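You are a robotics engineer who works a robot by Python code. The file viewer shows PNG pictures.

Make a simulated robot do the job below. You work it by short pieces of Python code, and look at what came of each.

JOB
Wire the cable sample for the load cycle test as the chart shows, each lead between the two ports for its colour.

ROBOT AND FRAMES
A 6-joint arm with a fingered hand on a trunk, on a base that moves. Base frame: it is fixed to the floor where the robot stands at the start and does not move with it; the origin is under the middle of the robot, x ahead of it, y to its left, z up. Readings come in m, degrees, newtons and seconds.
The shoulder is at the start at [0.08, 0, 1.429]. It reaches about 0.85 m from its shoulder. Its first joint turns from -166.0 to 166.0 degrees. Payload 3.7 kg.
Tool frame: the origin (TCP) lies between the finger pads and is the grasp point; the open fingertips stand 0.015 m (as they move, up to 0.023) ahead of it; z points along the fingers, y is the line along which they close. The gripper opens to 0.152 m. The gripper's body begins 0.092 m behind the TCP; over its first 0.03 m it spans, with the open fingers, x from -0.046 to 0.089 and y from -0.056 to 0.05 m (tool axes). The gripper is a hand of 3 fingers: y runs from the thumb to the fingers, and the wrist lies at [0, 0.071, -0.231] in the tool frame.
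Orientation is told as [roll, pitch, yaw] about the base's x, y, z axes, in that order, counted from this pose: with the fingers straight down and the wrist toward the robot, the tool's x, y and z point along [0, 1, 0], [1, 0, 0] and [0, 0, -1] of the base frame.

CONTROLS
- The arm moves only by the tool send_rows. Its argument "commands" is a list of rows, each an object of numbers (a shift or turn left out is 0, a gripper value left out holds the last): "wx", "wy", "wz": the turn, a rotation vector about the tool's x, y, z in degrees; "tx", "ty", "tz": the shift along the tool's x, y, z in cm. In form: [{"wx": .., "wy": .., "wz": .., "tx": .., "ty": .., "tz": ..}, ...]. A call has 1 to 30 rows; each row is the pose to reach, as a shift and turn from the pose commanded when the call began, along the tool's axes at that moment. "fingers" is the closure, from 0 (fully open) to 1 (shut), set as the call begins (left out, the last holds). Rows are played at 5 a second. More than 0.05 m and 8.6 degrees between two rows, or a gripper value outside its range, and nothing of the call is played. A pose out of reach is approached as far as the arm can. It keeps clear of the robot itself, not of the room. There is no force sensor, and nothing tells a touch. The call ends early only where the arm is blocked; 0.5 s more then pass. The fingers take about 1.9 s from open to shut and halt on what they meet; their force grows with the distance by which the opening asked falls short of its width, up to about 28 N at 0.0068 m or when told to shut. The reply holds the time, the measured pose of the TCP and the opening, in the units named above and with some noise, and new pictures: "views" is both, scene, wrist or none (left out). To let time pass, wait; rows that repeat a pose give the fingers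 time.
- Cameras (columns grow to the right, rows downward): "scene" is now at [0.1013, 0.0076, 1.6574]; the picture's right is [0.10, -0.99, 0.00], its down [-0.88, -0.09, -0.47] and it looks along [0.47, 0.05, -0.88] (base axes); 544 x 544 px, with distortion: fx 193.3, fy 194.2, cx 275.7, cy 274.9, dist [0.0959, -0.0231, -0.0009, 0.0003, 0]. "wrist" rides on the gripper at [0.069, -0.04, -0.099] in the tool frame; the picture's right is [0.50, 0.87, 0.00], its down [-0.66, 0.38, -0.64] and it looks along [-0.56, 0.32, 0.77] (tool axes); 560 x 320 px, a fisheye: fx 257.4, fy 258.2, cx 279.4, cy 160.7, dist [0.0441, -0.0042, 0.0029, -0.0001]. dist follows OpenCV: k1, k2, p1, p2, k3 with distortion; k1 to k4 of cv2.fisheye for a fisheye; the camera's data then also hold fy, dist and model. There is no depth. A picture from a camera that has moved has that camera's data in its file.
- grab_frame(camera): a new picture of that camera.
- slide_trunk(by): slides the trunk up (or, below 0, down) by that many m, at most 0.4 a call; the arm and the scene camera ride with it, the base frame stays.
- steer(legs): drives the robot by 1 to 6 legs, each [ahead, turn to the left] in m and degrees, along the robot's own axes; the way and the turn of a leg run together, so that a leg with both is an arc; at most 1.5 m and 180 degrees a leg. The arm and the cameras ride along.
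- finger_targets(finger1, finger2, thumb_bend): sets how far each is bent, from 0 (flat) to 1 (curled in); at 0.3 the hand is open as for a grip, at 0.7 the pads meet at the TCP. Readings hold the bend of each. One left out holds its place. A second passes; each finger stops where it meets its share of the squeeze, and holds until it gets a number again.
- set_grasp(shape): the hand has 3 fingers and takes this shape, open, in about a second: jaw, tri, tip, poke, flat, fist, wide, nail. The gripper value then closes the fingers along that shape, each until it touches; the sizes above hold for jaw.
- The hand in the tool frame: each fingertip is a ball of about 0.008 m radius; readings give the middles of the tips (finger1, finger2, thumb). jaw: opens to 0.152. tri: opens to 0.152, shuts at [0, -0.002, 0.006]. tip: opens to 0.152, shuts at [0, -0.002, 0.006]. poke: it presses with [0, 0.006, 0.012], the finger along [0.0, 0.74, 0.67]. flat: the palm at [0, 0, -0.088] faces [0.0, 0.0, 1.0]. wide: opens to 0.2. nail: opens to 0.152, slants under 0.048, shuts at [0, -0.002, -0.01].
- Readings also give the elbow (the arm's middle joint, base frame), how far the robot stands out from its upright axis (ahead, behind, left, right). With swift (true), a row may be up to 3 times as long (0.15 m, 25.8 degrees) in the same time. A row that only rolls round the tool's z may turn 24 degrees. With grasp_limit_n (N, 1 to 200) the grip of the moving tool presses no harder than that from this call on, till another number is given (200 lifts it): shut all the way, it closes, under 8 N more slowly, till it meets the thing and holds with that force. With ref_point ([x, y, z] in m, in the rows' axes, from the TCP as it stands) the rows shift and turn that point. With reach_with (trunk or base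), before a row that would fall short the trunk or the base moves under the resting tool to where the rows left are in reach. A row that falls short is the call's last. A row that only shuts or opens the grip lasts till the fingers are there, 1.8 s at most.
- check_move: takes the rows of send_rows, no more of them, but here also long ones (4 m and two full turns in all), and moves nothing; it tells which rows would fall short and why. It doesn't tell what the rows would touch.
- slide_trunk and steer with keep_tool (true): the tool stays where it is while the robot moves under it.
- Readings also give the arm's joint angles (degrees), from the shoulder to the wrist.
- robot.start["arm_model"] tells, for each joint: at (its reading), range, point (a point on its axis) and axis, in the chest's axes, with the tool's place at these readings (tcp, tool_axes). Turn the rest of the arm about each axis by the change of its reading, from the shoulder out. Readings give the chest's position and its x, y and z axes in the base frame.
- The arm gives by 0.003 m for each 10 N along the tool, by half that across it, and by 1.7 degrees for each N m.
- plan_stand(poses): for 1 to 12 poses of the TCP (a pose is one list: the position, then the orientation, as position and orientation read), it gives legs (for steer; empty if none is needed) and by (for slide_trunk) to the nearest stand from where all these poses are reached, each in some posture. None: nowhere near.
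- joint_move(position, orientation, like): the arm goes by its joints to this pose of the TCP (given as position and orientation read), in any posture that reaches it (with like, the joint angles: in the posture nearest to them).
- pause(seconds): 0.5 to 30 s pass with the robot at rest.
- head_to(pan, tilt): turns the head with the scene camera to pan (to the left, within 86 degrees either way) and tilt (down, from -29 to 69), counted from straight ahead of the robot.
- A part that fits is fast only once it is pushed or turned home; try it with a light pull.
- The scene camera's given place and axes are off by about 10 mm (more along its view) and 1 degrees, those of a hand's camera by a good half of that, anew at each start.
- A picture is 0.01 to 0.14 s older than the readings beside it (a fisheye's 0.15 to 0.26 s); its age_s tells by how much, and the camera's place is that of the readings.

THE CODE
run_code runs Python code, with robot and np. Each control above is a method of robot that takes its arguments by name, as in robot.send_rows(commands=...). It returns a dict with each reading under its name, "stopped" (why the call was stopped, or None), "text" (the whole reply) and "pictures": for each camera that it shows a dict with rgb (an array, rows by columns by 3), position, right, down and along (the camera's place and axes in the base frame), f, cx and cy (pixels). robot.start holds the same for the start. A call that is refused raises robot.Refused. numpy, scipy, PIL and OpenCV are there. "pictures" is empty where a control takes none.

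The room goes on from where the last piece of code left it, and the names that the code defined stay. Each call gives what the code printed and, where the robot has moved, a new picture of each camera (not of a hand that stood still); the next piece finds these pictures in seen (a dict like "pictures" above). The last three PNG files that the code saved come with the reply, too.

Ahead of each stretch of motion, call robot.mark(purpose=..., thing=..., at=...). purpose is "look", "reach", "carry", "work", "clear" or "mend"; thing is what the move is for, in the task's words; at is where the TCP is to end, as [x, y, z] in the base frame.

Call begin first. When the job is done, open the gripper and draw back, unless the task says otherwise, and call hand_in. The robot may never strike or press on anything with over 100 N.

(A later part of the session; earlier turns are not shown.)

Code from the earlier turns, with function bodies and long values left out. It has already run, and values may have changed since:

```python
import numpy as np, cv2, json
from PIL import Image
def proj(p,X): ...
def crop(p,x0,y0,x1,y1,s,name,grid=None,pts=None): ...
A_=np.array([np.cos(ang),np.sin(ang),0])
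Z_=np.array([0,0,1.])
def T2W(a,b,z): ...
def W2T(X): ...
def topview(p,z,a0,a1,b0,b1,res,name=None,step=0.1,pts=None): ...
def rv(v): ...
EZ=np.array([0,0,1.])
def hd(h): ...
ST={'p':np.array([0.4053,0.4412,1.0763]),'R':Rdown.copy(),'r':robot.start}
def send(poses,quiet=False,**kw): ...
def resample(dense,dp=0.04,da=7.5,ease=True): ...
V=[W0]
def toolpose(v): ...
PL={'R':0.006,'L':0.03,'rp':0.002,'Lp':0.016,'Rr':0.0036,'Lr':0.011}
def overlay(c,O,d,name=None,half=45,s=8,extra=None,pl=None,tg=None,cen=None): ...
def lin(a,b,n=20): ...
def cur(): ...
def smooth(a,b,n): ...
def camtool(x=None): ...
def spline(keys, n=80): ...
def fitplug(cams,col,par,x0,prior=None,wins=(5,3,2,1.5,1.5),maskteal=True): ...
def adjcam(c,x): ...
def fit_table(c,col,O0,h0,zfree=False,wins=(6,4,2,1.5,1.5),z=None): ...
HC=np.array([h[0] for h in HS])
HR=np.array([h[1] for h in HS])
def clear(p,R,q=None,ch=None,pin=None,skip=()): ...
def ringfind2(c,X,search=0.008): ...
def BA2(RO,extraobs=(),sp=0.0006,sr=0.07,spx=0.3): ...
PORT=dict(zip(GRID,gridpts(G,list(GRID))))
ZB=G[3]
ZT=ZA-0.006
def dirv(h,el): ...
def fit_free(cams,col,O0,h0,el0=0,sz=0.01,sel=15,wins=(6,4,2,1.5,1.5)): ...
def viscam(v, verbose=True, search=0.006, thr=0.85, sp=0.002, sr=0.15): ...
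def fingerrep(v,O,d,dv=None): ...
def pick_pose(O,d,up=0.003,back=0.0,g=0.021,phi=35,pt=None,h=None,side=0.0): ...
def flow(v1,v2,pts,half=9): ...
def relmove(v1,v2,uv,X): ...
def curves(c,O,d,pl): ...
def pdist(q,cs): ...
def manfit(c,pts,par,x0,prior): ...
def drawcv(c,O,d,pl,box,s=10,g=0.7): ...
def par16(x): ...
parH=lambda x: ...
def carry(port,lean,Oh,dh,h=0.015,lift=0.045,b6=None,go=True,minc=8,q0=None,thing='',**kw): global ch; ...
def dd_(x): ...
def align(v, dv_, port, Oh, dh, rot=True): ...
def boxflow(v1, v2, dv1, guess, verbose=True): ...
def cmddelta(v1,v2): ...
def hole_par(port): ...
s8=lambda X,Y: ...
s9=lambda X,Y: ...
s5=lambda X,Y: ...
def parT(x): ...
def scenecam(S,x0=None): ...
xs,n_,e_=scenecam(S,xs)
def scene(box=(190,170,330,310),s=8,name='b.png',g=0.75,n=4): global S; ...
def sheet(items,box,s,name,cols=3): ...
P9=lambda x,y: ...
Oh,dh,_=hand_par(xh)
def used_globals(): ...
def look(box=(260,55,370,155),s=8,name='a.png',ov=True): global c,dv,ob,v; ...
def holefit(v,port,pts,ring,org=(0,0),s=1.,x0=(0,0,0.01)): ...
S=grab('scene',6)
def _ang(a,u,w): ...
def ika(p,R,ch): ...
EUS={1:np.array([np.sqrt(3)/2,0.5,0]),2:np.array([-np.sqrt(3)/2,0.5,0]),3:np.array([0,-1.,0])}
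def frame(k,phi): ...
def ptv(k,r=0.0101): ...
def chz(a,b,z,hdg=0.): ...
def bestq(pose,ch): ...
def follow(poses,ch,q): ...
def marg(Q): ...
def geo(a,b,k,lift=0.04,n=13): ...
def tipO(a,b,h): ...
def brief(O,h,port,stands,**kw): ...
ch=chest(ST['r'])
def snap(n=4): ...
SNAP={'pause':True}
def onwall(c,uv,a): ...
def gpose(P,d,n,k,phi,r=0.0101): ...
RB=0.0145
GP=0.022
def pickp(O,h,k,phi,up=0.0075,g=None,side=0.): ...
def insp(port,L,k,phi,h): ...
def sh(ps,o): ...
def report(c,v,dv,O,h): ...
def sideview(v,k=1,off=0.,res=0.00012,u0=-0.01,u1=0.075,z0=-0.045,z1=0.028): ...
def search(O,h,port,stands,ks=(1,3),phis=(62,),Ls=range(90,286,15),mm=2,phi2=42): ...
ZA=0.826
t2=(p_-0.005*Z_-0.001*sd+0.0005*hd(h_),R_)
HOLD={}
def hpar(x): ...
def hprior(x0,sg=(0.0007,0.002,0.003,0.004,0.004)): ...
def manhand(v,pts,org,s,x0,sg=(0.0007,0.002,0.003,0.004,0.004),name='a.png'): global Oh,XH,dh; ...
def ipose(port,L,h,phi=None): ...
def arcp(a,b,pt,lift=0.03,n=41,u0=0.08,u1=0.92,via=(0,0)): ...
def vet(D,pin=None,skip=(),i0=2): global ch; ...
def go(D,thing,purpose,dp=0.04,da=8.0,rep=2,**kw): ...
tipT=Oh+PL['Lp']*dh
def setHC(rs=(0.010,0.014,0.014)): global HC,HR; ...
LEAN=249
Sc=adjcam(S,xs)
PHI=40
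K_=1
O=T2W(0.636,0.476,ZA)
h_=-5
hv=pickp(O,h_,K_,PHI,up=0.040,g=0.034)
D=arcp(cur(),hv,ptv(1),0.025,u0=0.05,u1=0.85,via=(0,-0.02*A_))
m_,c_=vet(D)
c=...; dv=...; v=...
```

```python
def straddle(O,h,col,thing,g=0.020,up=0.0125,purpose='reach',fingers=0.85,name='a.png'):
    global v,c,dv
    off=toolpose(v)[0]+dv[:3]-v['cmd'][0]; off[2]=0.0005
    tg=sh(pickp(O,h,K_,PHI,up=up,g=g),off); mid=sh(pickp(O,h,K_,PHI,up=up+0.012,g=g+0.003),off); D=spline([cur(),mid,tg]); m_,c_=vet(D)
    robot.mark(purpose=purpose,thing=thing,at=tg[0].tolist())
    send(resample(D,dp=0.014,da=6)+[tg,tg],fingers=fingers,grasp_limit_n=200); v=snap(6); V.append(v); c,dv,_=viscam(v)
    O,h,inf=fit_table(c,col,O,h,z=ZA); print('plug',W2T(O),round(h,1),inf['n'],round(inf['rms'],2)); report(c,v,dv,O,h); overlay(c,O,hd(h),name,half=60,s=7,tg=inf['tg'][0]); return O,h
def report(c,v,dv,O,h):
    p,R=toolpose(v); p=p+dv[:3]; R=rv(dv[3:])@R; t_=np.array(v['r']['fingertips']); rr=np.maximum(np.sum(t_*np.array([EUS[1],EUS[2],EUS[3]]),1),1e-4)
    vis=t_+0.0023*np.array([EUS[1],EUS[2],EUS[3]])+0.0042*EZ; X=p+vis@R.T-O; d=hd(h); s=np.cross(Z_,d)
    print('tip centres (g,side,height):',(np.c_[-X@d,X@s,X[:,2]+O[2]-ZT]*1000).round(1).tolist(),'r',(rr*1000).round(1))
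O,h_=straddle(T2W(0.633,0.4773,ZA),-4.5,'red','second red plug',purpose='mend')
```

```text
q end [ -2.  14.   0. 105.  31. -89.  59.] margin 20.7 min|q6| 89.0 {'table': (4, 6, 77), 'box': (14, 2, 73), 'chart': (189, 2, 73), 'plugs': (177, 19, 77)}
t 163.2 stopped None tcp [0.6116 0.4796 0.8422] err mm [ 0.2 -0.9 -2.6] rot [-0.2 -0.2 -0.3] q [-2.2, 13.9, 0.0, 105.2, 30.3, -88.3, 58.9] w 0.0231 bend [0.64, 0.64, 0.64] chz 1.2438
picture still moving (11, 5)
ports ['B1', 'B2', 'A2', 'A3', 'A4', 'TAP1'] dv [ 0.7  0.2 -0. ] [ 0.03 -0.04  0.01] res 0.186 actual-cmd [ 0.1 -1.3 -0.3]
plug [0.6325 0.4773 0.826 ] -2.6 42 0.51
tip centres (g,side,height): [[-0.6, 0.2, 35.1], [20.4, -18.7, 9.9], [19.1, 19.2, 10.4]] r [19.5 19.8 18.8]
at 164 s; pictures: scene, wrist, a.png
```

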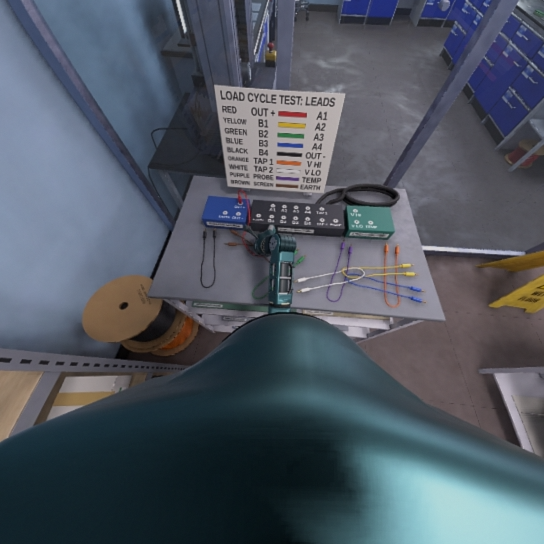

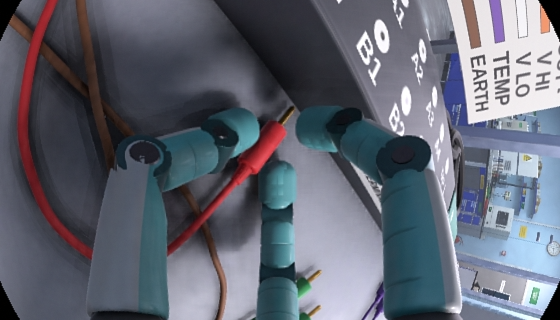

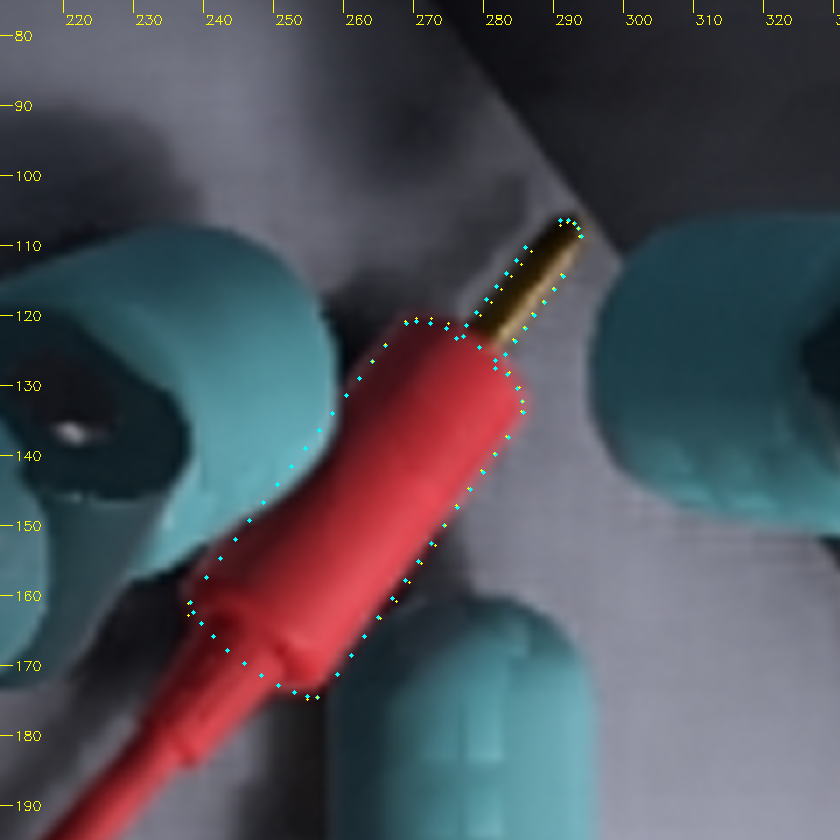

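```python
def grip(O,h,thing,dside=0.,dfwd=-0.001,down=0.0055,fingers=0.975,lim=20,lift=0.022,purpose='reach'):
    global v,t2
    p_,R_=cur(); o=dside*np.cross(Z_,hd(h))+dfwd*hd(h); t2=(p_+o-down*Z_,R_)
    robot.mark(purpose=purpose,thing=thing,at=t2[0].tolist())
    send([(p_+o-0.8*down*Z_,R_),t2,t2,t2],fingers=fingers,grasp_limit_n=lim); t_=np.array(ST['r']['fingertips']); print(t_.tolist(),'gap',round(np.linalg.norm(t_[[i for i in range(3) if i!=K_-1][0]]-t_[[i for i in range(3) if i!=K_-1][1]])*1000,1))
    robot.mark(purpose='carry',thing=thing,at=(t2[0]+lift*Z_).tolist())
    send([(t2[0]+z*lift*Z_-0.002*z*hd(h),t2[1]) for z in (0.2,0.5,0.8,1,1,1)]); SNAP['pause']=False; v=snap(2); V.append(v); SNAP['pause']=True; tipsrep(); HOLD.update(k=K_,phi=PHI)
def tipsrep():
    t_=np.array(ST['r']['fingertips']); ab=[i for i in range(3) if i!=K_-1]; print('tips',(t_*1000).round(1).tolist(),'gap',round(np.linalg.norm(t_[ab[0]]-t_[ab[1]])*1000,1))
grip(O,h_,'second red plug',dside=-0.0002,purpose='mend'); sheet([V[-2],v],(215,85,335,205),7,'a.png',2)
```

```text
t 165.0 stopped None tcp [0.6108 0.4795 0.8399] err mm [ 0.4 -0.8  0.6] rot [-0.3 -0.5 -0.1] q [-2.1, 13.5, 0.0, 104.7, 30.3, -87.3, 58.4] w 0.0134 bend [0.74, 0.69, 0.67] chz 1.2445
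[[0.0026, 0.0011, 0.0004], [-0.0099, 0.0055, 0.0037], [-0.0001, -0.0133, 0.0039]] gap 21.2
t 166.7 stopped None tcp [0.6085 0.4799 0.8587] err mm [ 0.1 -0.5 -2.6] rot [-0.2 -0.2 -0.3] q [-2.2, 14.6, 0.0, 108.1, 30.2, -91.3, 60.8] w 0.0113 bend [0.74, 0.68, 0.67] chz 1.2452
tips [[1.9, 1.1, 1.2], [-10.2, 5.7, 4.8], [0.2, -12.0, 4.9]] gap 20.5
at 167 s; pictures: scene, wrist, a.png
```

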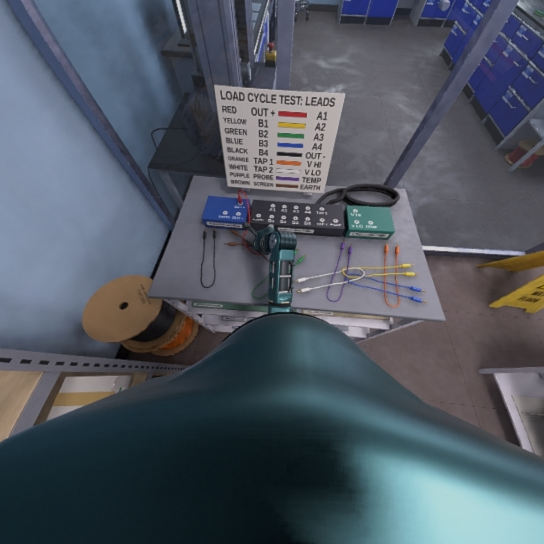

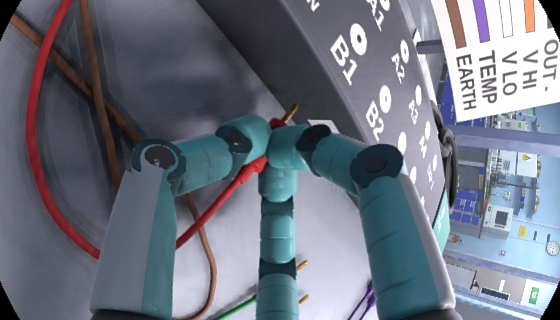

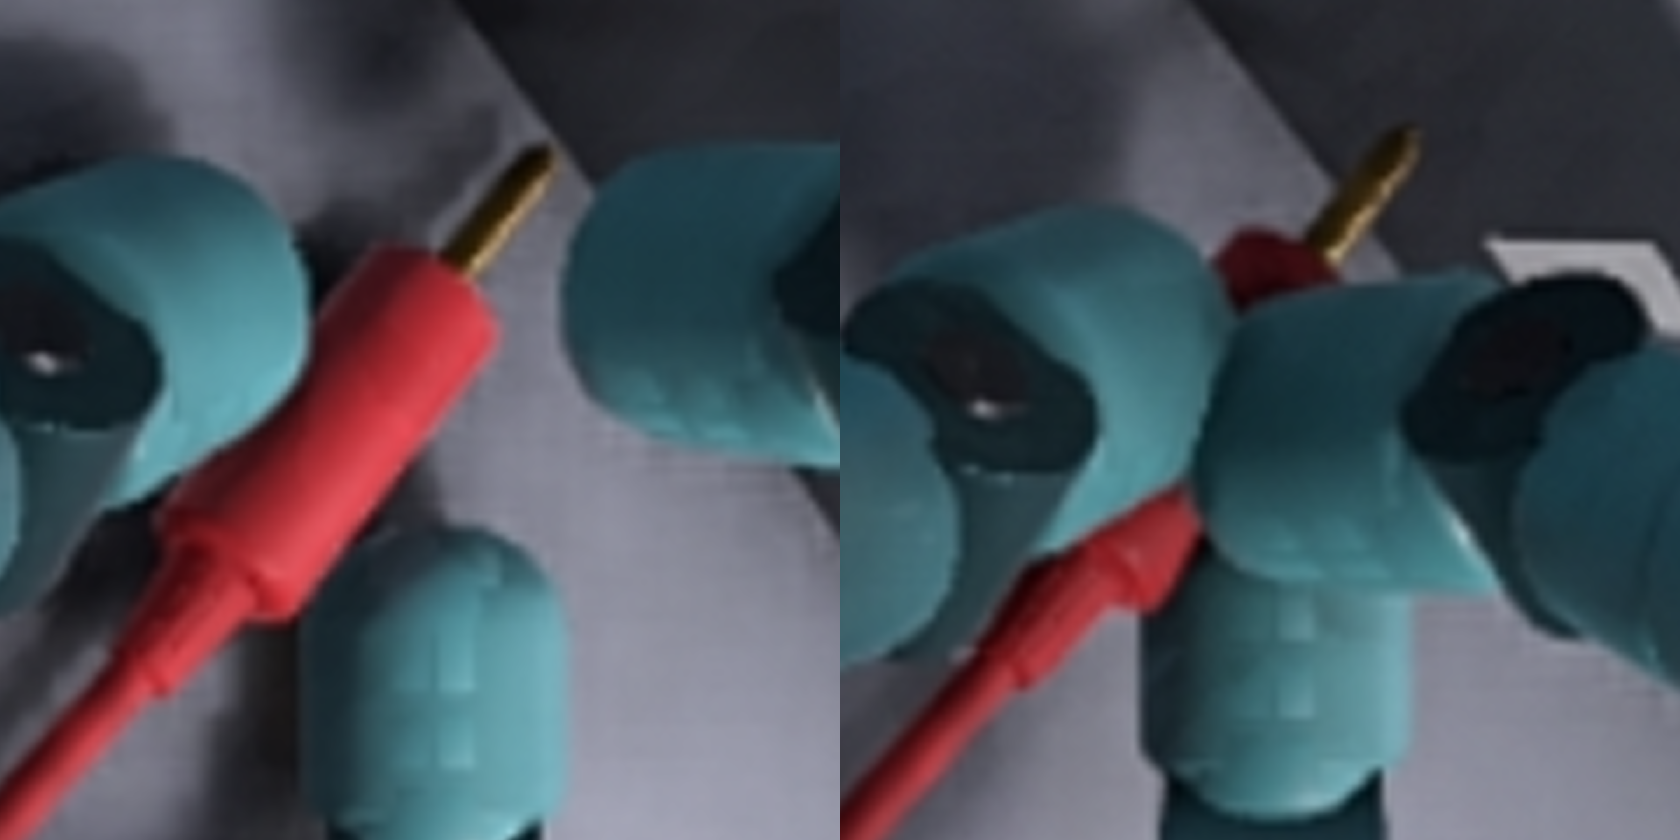

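```python
def autohand(v,col,x0,sg=(0.0007,0.0015,0.003,0.003,0.003),wins=(4,3,2,1.5,1.5)):
    global Oh,dh,XH,tipT
    ct=camtool(); ct['rgb']=v['rgb']; x0=np.array(x0,float); XH,inf=fitplug([ct],col,hpar,x0,prior=hprior(x0,sg),wins=wins); Oh,dh,_=hpar(XH); tipT=Oh+PL['Lp']*dh
    print('hand fit',(XH*1000).round(1),'sd',(inf['sd']*1000).round(1),inf['n'],round(inf['rms'],2)); return inf
def showhand(v,c=None,port=None,box=(220,80,335,195),s=8,name='a.png'):
    ct=camtool(); ct['rgb']=v['rgb']; o=drawcv(ct,Oh,dh,PL,np.array(box),s)
    if port: u_=proj(c,PORT[port])[0]; cv2.drawMarker(o,tuple(int(z) for z in (u_-box[:2])*s),(255,0,255),cv2.MARKER_CROSS,10,1)
    if name: Image.fromarray(o).save(name)
    return o
setHC((0.003,0.012,0.012)); autohand(v,'red',(0,-0.0025,0.019,0,0)); o1=showhand(v,name=None)
LEAN=250; D=arcp(cur(),ipose('A1',LEAN,0.010),tipT,0.045,via=(-0.012*A_,0)); m_,c_=vet(D,tipT)
if m_>2 and c_>5 and go(D,'second red plug to A1','carry'):
    SNAP['pause']=False; v=snap(3); V.append(v); c,dv,ob=viscam(v); tipsrep(); print(v['nf'])
    Image.fromarray(np.hstack([o1,showhand(v,c,'A1',name=None)])).save('a.png')
```

```text
hand fit [ 0.1 -3.2 20.   0.3  1.8] sd [0.5 0.8 0.4 1.  0.5] 23 0.14
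q end [ 10.  52.   0.  49.  51. -55. 163.] margin 6.2 min|q6| 55.0 {'table': (33, 6, 2), 'box': (-2, 24, 3), 'chart': (18, 19, 40), 'plugs': (125, 14, 23)}
at 167 s; pictures: none, as the robot has not moved
```

```python
LEAN=251; D=arcp(cur(),ipose('A1',LEAN,0.010),tipT,0.055,via=(-0.045*A_,0),u0=0.12); m_,c_=vet(D,tipT,i0=5)
if m_>2 and c_>1 and go(D,'second red plug to A1','carry'):
    SNAP['pause']=False; v=snap(3); V.append(v); c,dv,ob=viscam(v); tipsrep(); print(v['nf'])
    Image.fromarray(np.hstack([o1,showhand(v,c,'A1',name=None)])).save('a.png')
```

```text
q end [ 10.  53.   0.  47.  52. -55. 161.] margin 7.4 min|q6| 55.0 {'table': (52, 6, 5), 'box': (5, 24, 5), 'chart': (16, 19, 40), 'plugs': (126, 6, 40)}
t 171.2 stopped None tcp [0.7509 0.4727 0.9227] err mm [-0.2 -0.6 -0.6] rot [-0.   0.1  0. ] q [9.6, 53.1, 0.0, 46.5, 52.2, -54.5, 160.8] w 0.0032 bend [0.69, 0.69, 0.69] chz 1.2452
ports ['B2', 'B3', 'A1', 'A2', 'A3'] dv [ 2.2 -3.3  0.7] [0.08 0.1  0.21] res 0.594 actual-cmd [ 2.1 -3.  -1.4]
tips [[8.4, 4.9, 6.1], [-7.8, 5.1, 6.1], [0.1, -9.8, 5.9]] gap 16.9
(3, 3)
at 171 s; pictures: scene, wrist, a.png
```

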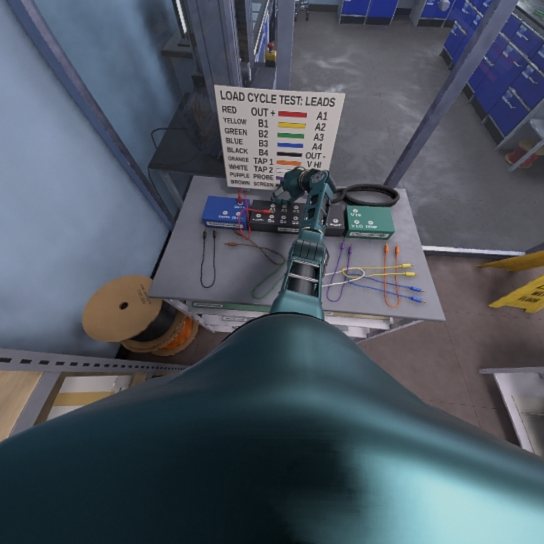

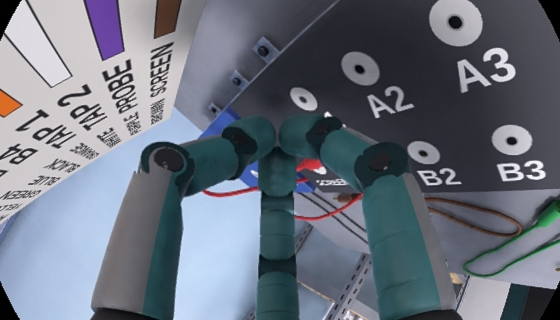

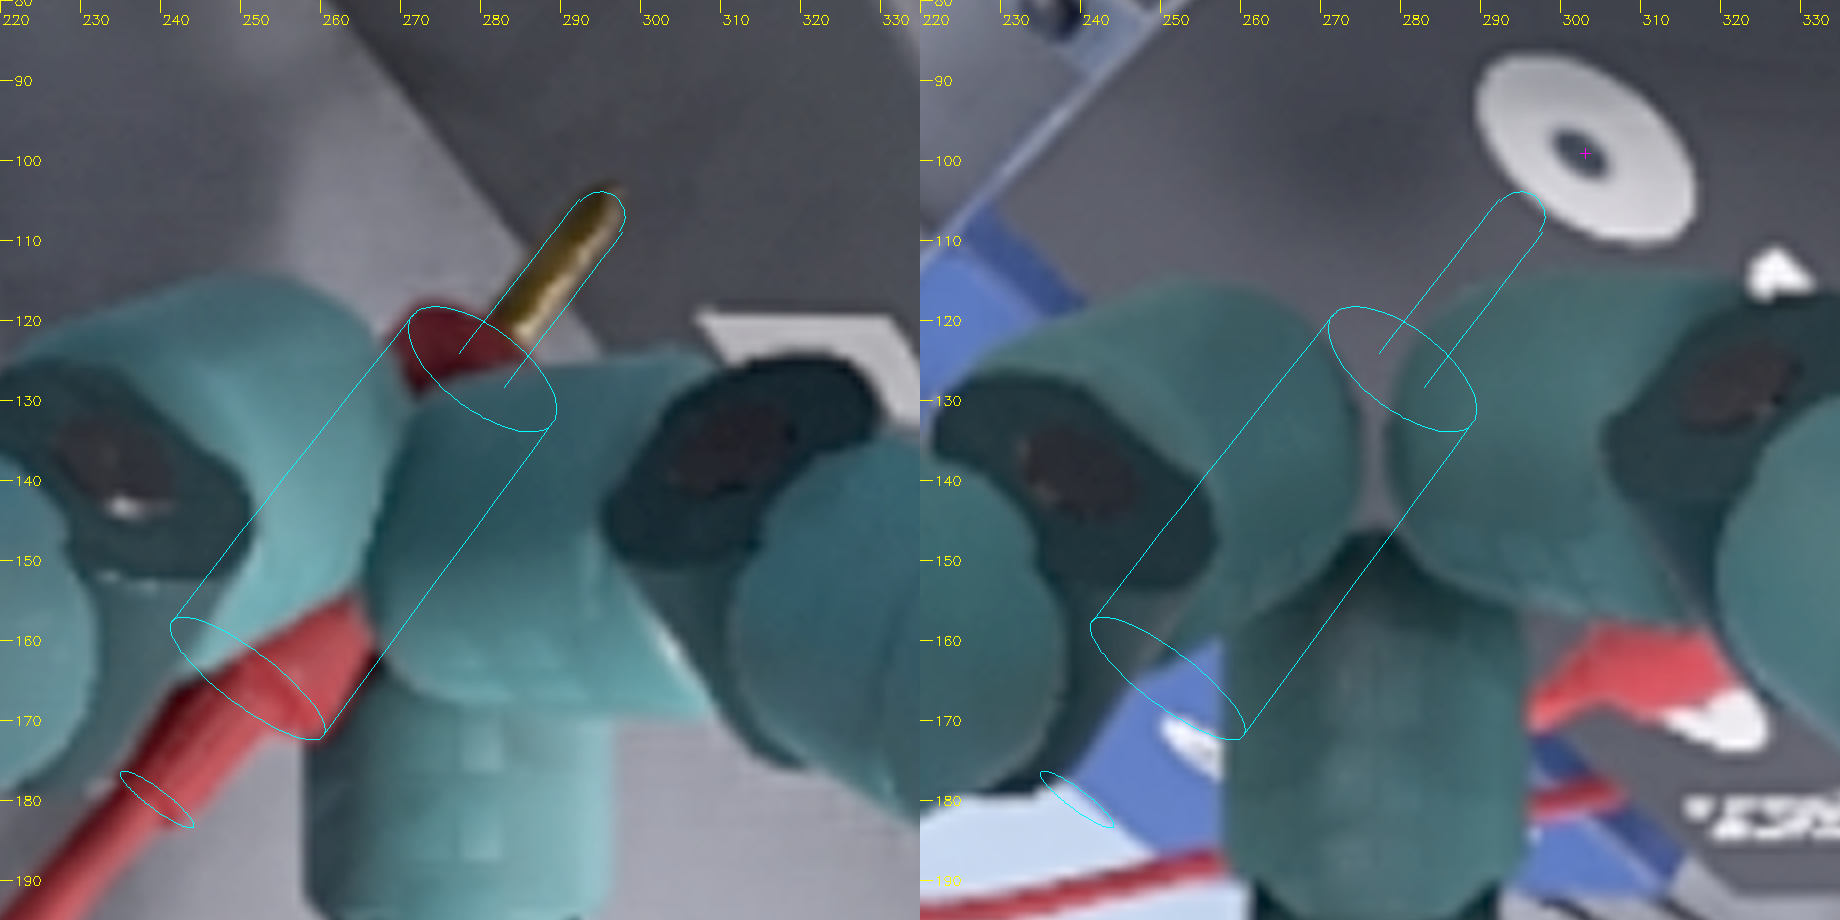

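```python
SNAP['pause']=True; scene((200,180,320,300),8,'b.png'); Sc=adjcam(S,xs); topview(Sc,ZB+0.006,0.50,0.85,0.35,0.80,0.0005,'a.png',0.05); crop(v,180,110,460,260,5,'c.png',20);
```

```text
at 171 s; pictures: b.png, a.png, c.png
```

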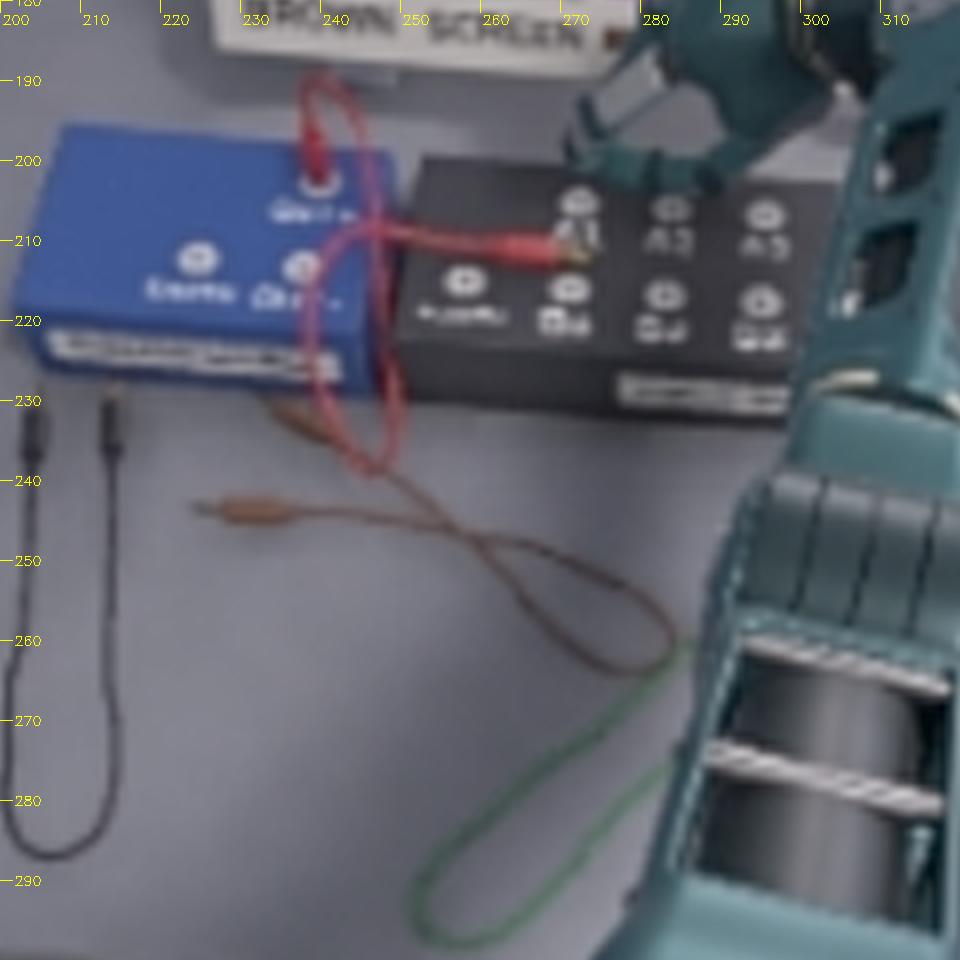

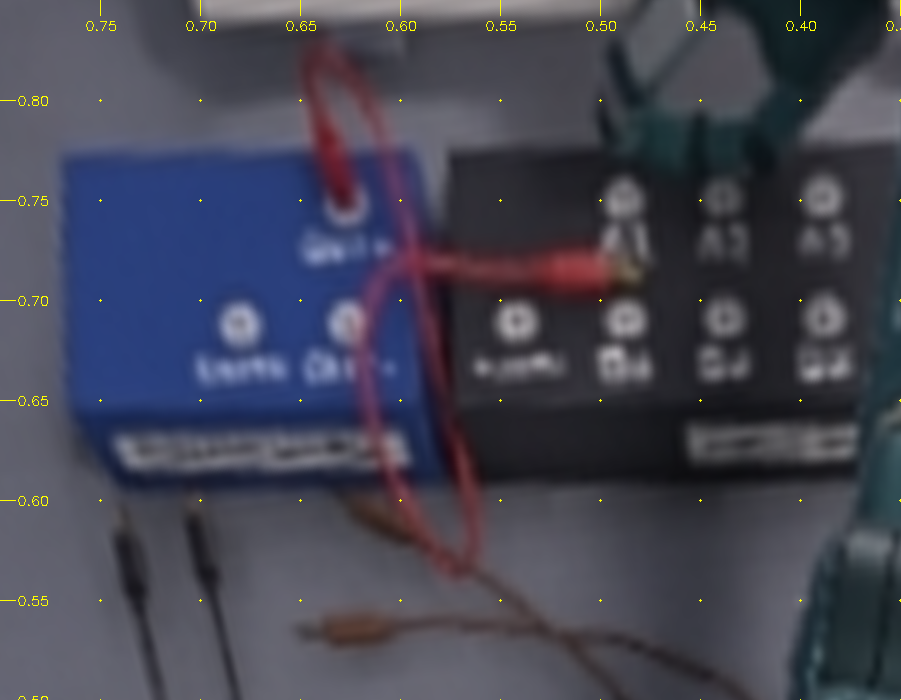

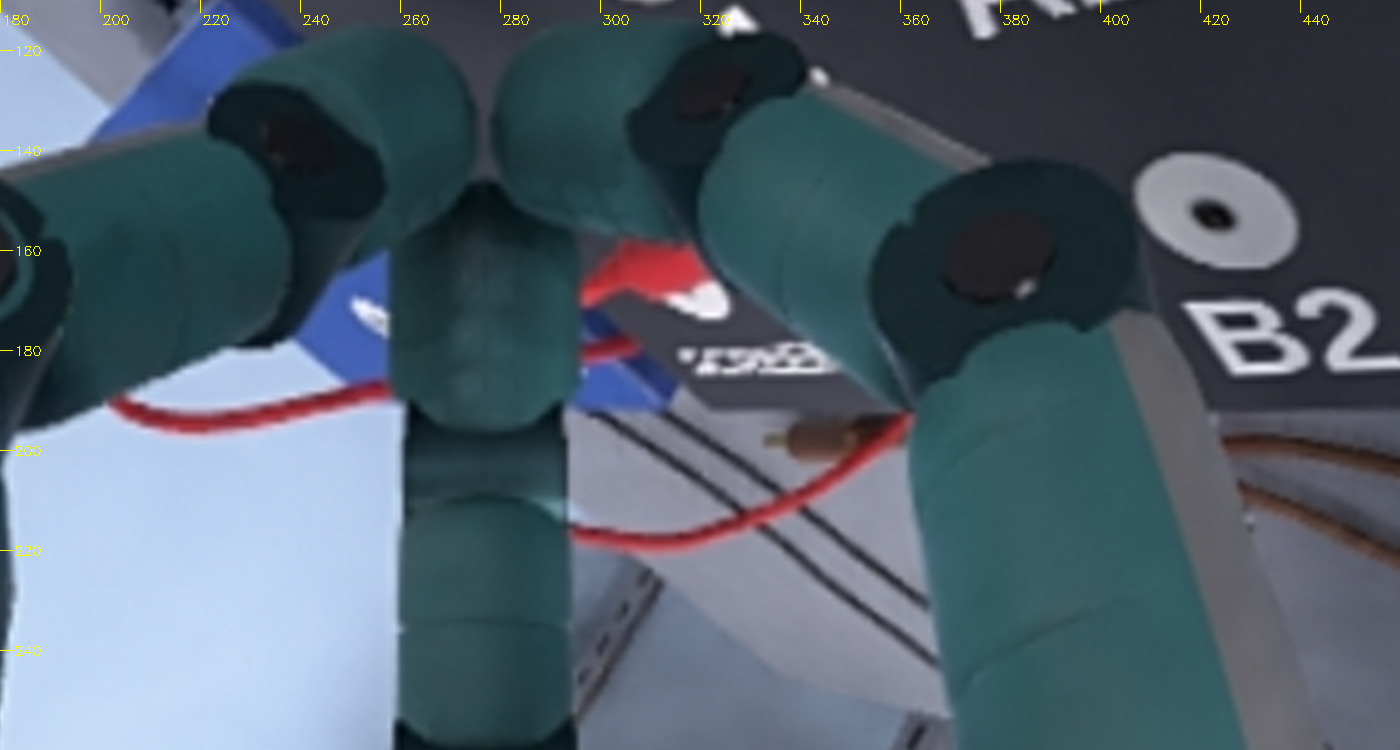

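```python
def pickp(O,h,k,phi,up=0.0075,g=None,side=0.,zs=None):
    d=hd(h); P=O-(GP if g is None else g)*d+side*np.cross(Z_,d); P=P.copy(); P[2]=(ZT if zs is None else zs)+up; return gpose(P,d,Z_,k,phi,RB)
O=T2W(0.7155,0.498,ZB+0.006); h_=-92; setHC((0.019,0.019,0.019))
for k in (1,3):
  for phi in (40,50,60,70):
    a_=pickp(O,h_,k,phi,zs=ZB); q,m_=bestq(a_,ch); 
    if q is None: print(k,phi,'no'); continue
    print(k,phi,q.round(),round(m_),clear(*a_,q,ch),W2T(a_[0]+a_[1]@np.array([0,0,-0.115])))
```

```text
1 40 no
1 50 no
1 60 no
1 70 [-14.  62.   0.  36.  -7. -65. 161.] 11 {'table': (52, 6), 'box': (-2, 6), 'chart': (15, 19), 'plugs': (61, 16)} [0.7175 0.5549 1.001 ]
3 40 no
3 50 no
3 60 no
3 70 no
at 171 s; pictures: none, as the robot has not moved
```

```python
for z in (1.245,1.2,1.15):
  for hh in (-92,-80):
    print(z,hh,[(phi,round(bestq(pickp(O,hh,1,phi,zs=ZB,g=0.04),chz(0.011,0.419,z))[1])) for phi in (45,50,55,60,65,70)])
hv=pickp(O,-86,1,68,zs=ZB,up=0.038,g=0.034,side=0.012); D=arcp(cur(),hv,ptv(1),0.012,u0=0.05,u1=0.95); m_,c_=vet(D)
```

```text
1.245 -92 [(45, -99), (50, -99), (55, -99), (60, -99), (65, -99), (70, 8)]
1.245 -80 [(45, -99), (50, 16), (55, 19), (60, 21), (65, 22), (70, 23)]
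1.2 -92 [(45, -99), (50, -99), (55, -99), (60, -99), (65, 8), (70, 10)]
1.2 -80 [(45, 18), (50, 20), (55, 21), (60, 22), (65, 23), (70, 23)]
1.15 -92 [(45, -99), (50, -99), (55, -99), (60, 8), (65, 10), (70, 11)]
1.15 -80 [(45, 22), (50, 23), (55, 24), (60, 24), (65, 24), (70, 23)]
q end [-16.  66.   0.  34.  -6. -67. 156.] margin 8.7 min|q6| 55.0 {'table': (75, 2, 2), 'box': (22, 2, 2), 'chart': (5, 19, 20), 'plugs': (54, 16, 40)}
at 171 s; pictures: none, as the robot has not moved
```

```python
hv=pickp(O,-80,1,55,zs=ZB,up=0.036,g=0.034,side=0.008); D=arcp(cur(),hv,ptv(1),0.015,u0=0.1,u1=1.0,via=(-0.03*A_,-0.012*A_)); m_,c_=vet(D)
if m_>2 and c_>12 and go(D,'second red plug','mend',fingers=0.85,grasp_limit_n=200):
    v=snap(6); V.append(v); c,dv,ob=viscam(v); crop(v,0,0,560,320,2.6,'c.png'); topview(c,ZB+0.006,0.66,0.78,0.46,0.62,0.0002,'b.png',0.02); scene((220,180,300,250),12,'a.png')
```

```text
q end [-20.  63.   0.  36. -17. -68. 152.] margin 5.6 min|q6| 55.0 {'table': (75, 2, 2), 'box': (22, 2, 2), 'chart': (19, 19, 39), 'plugs': (37, 16, 40)}
t 174.1 stopped None tcp [0.7176 0.5313 0.9199] err mm [-0.1 -0.6 -2.3] rot [-0.2  0.3 -0.1] q [-20.4, 63.8, 0.0, 34.8, -17.3, -67.3, 151.9] w 0.0226 bend [0.64, 0.64, 0.64] chz 1.2452
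ports ['B2', 'B3', 'B4', 'TAP2', 'PROBE', 'VLO', 'A1', 'A2'] dv [1.8 2.6 1. ] [ 0.18 -0.13 -0.11] res 0.552 actual-cmd [ 1.9  1.5 -0.6]
at 174 s; pictures: scene, wrist, c.png, b.png, a.png
```

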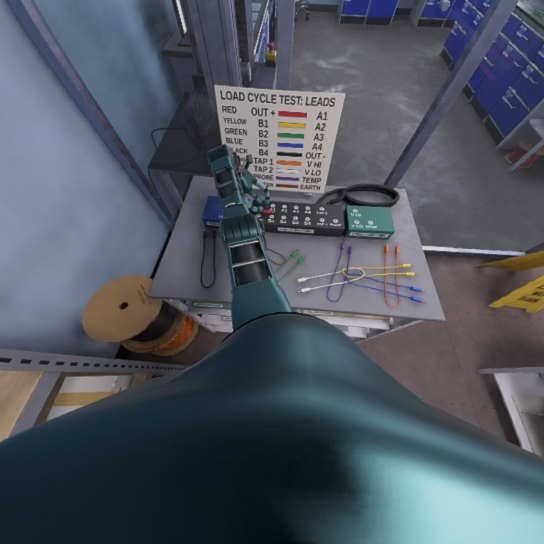

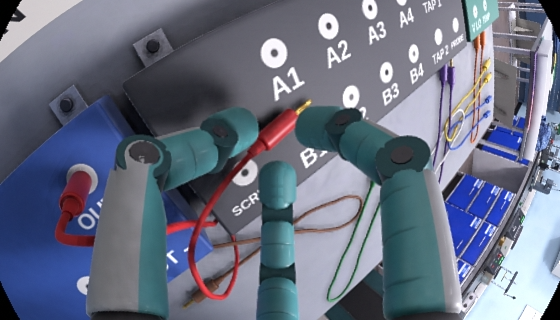

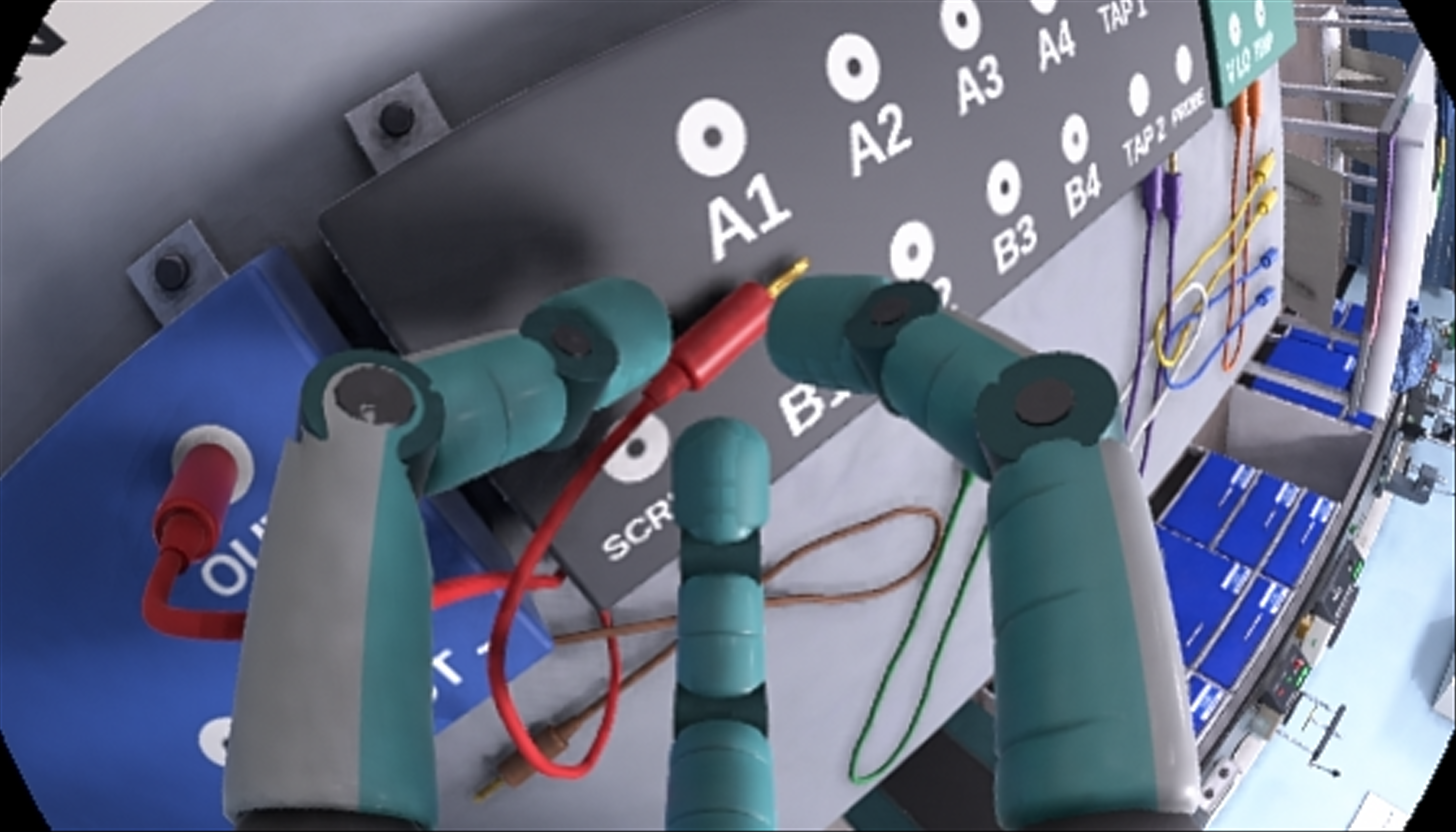

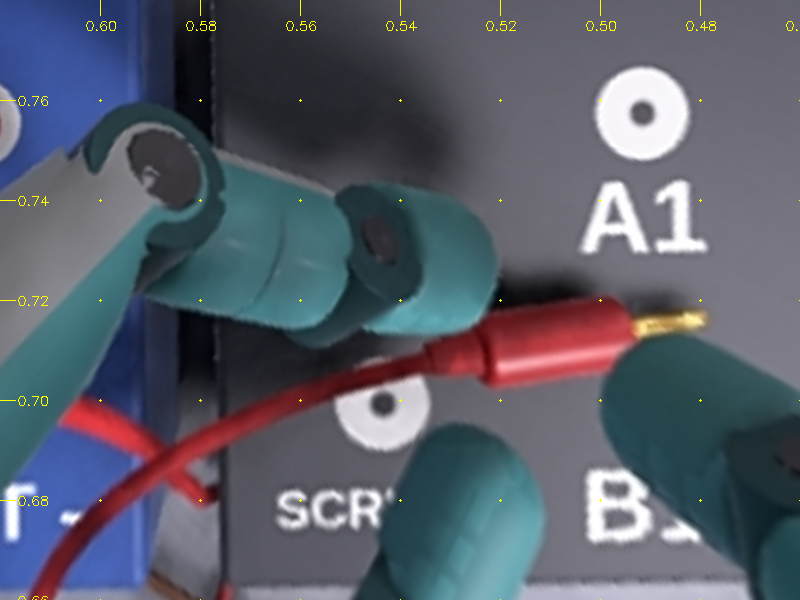

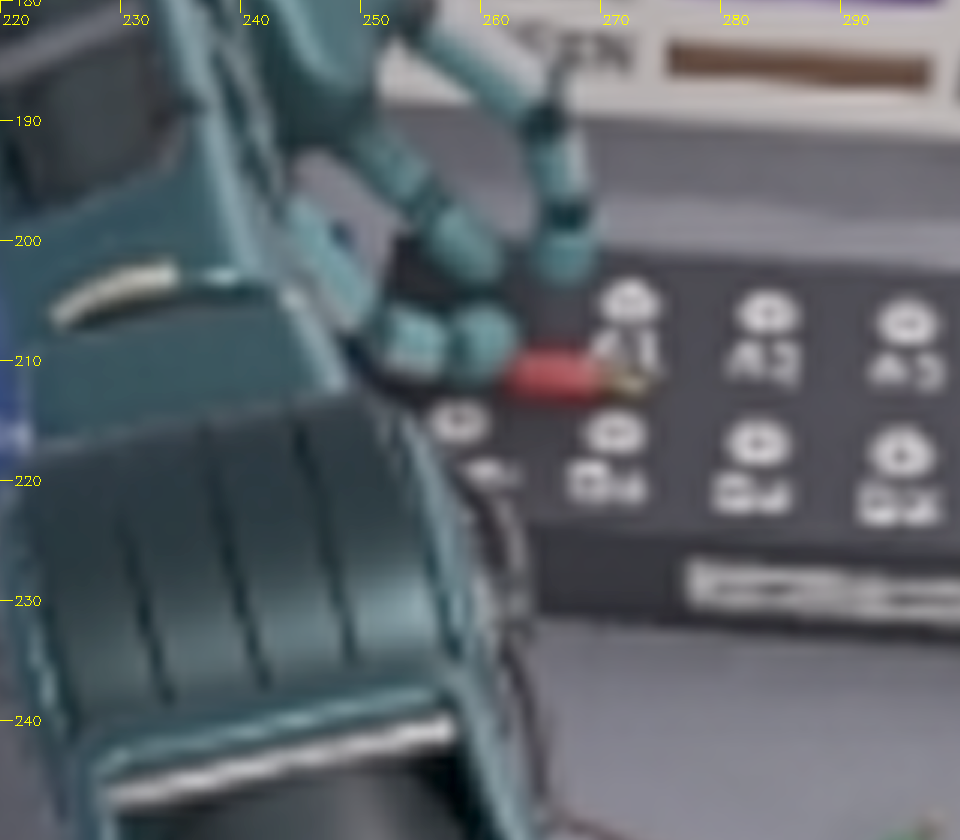

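```python
O,d_,inf=fit_free([c],'red',T2W(0.7145,0.494,ZB+0.006),-86,el0=-9,sz=0.0006,sel=4,wins=(5,3,2,1.5,1.5)); overlay(c,O,d_,'a.png',half=55,s=8,tg=inf['tg'][0])
P_=O-0.0395*d_; print(W2T(P_),W2T(O+0.018*d_))
```

```text
fit [0.7141 0.496  0.8791] h,el [-82.6  -3.5] sd [0.2 0.3 0.5 0.6 1. ] 39 0.12
[0.709  0.5351 0.8815] [0.7164 0.4782 0.878 ]
at 174 s; pictures: a.png
```

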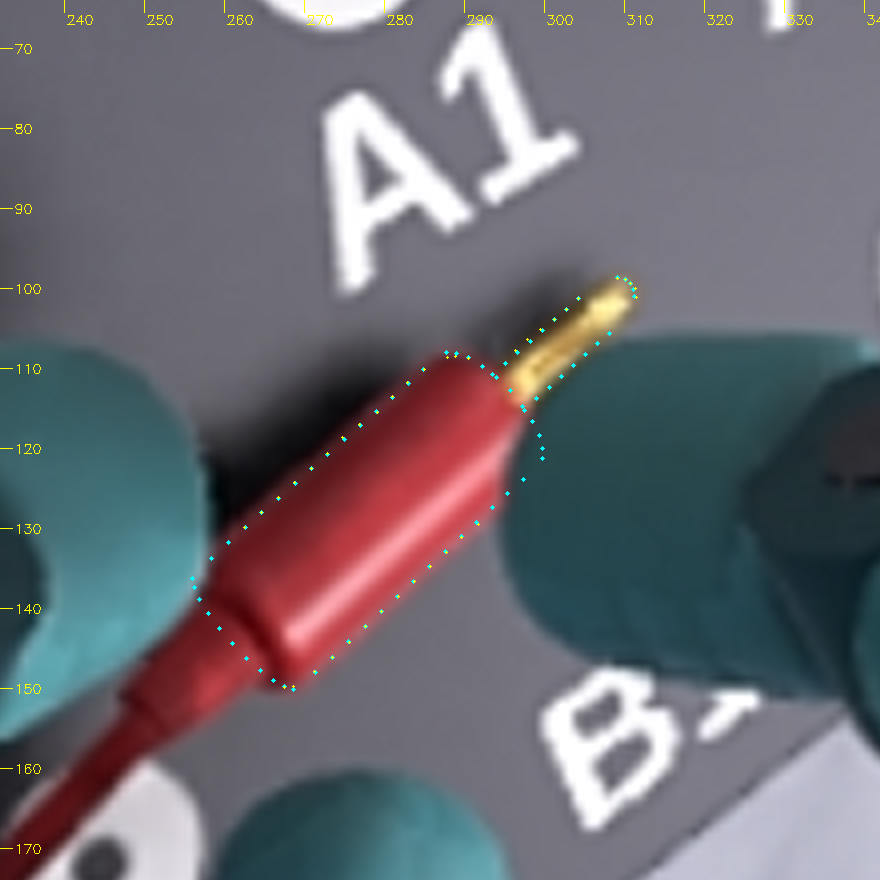

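```python
off=toolpose(v)[0]+dv[:3]-v['cmd'][0]; cA=c
PHI=55; tg=sh(gpose(T2W(0.7105,0.5385,ZB+0.019),hd(-82),Z_,1,55,0.0101),off); m_,c_=vet(lin(cur(),tg))
robot.mark(purpose='mend',thing='second red plug',at=tg[0].tolist())
send(smooth(cur(),tg,3)+[tg,tg]); v=snap(6); V.append(v); c,dv,ob=viscam(v)
O,d_,inf=fit_free([c,cA],'red',O,-84,el0=-6,sz=0.002,sel=10,wins=(4,3,2,1.5,1.5)); overlay(c,O,d_,'a.png',half=65,s=7,tg=inf['tg'][0]); P_=O-0.0395*d_; print(W2T(P_),W2T(O+0.018*d_))
p,R=toolpose(v); print('pinch centre',W2T(p+dv[:3]+R@ptv(1)))
```

```text
q end [-21.  62.   0.  35. -19. -67. 155.] margin 16.5 min|q6| 67.0 {'table': (62, 6, 19), 'box': (9, 6, 19), 'chart': (20, 19, 2), 'plugs': (27, 16, 18)}
t 175.2 stopped None tcp [0.7099 0.5376 0.9027] err mm [ 1.4 -0.2 -1.9] rot [-0.   0.3  0.1] q [-21.4, 63.0, 0.0, 32.8, -19.1, -65.6, 155.7] w 0.0226 bend [0.64, 0.64, 0.64] chz 1.2452
ports ['B2', 'B3', 'B4', 'TAP2', 'PROBE', 'A1'] dv [1.4 1.9 0.6] [-0.    0.01 -0.06] res 0.075 actual-cmd [3.3 1.7 0.4]
fit [0.7149 0.4981 0.8811] h,el [-87.4   2.7] sd [0.4 0.5 0.8 0.6 1.1] 77 0.45
[0.7131 0.5375 0.8792] [0.7157 0.4802 0.8819]
pinch centre [0.7119 0.5387 0.8931]
at 175 s; pictures: scene, wrist, a.png
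```

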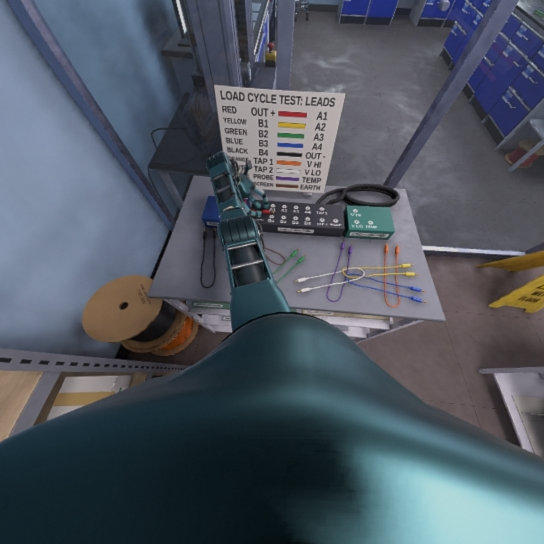

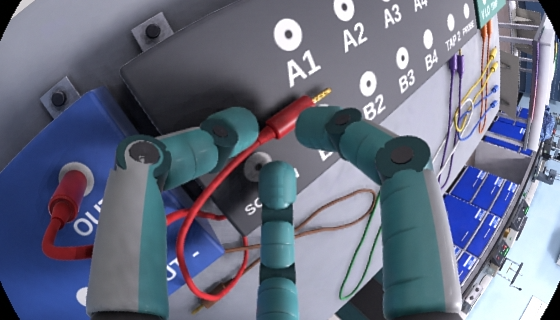

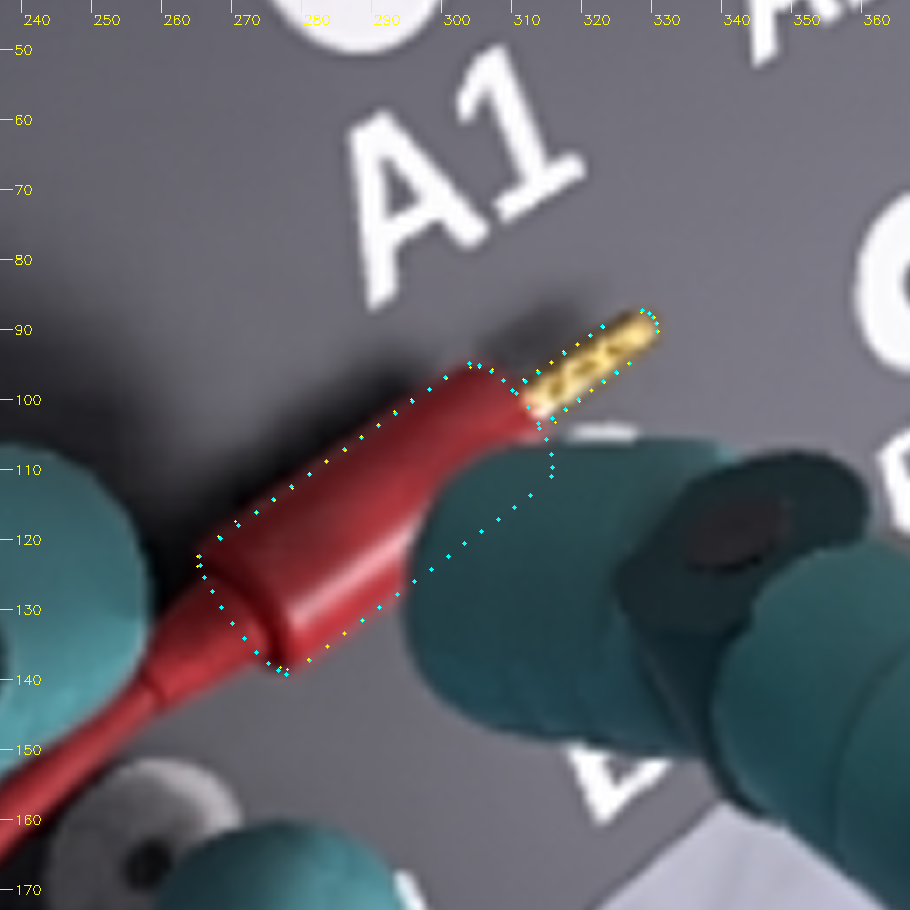

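```python
def centre(c,pts0,col='red',w=5):
    im=c['rgb'].astype(float); f=np.clip((im[...,0]-im[...,1]*1.25)/(im[...,0]+20),0,None); out=[]
    from scipy.ndimage import map_coordinates
    P=np.array(pts0,float); T=np.gradient(P,axis=0); T/=np.linalg.norm(T,axis=1)[:,None]; N=np.c_[T[:,1],-T[:,0]]; s=np.linspace(-w,w,41)
    for p_,n_ in zip(P,N):
        y=map_coordinates(f,[p_[1]+s*n_[1],p_[0]+s*n_[0]],order=1); y=np.clip(y-0.15,0,None); m=(y*s).sum()/y.sum(); out.append(np.r_[p_+m*n_,(y>y.max()/2).sum()*(s[1]-s[0])])
    return np.array(out)
Image.fromarray(np.hstack([crop(V[-2],170,100,320,300,5,None,10),crop(V[-1],170,100,320,300,5,None,10)])).save('a.png')
```

```text
at 175 s; pictures: a.png
```

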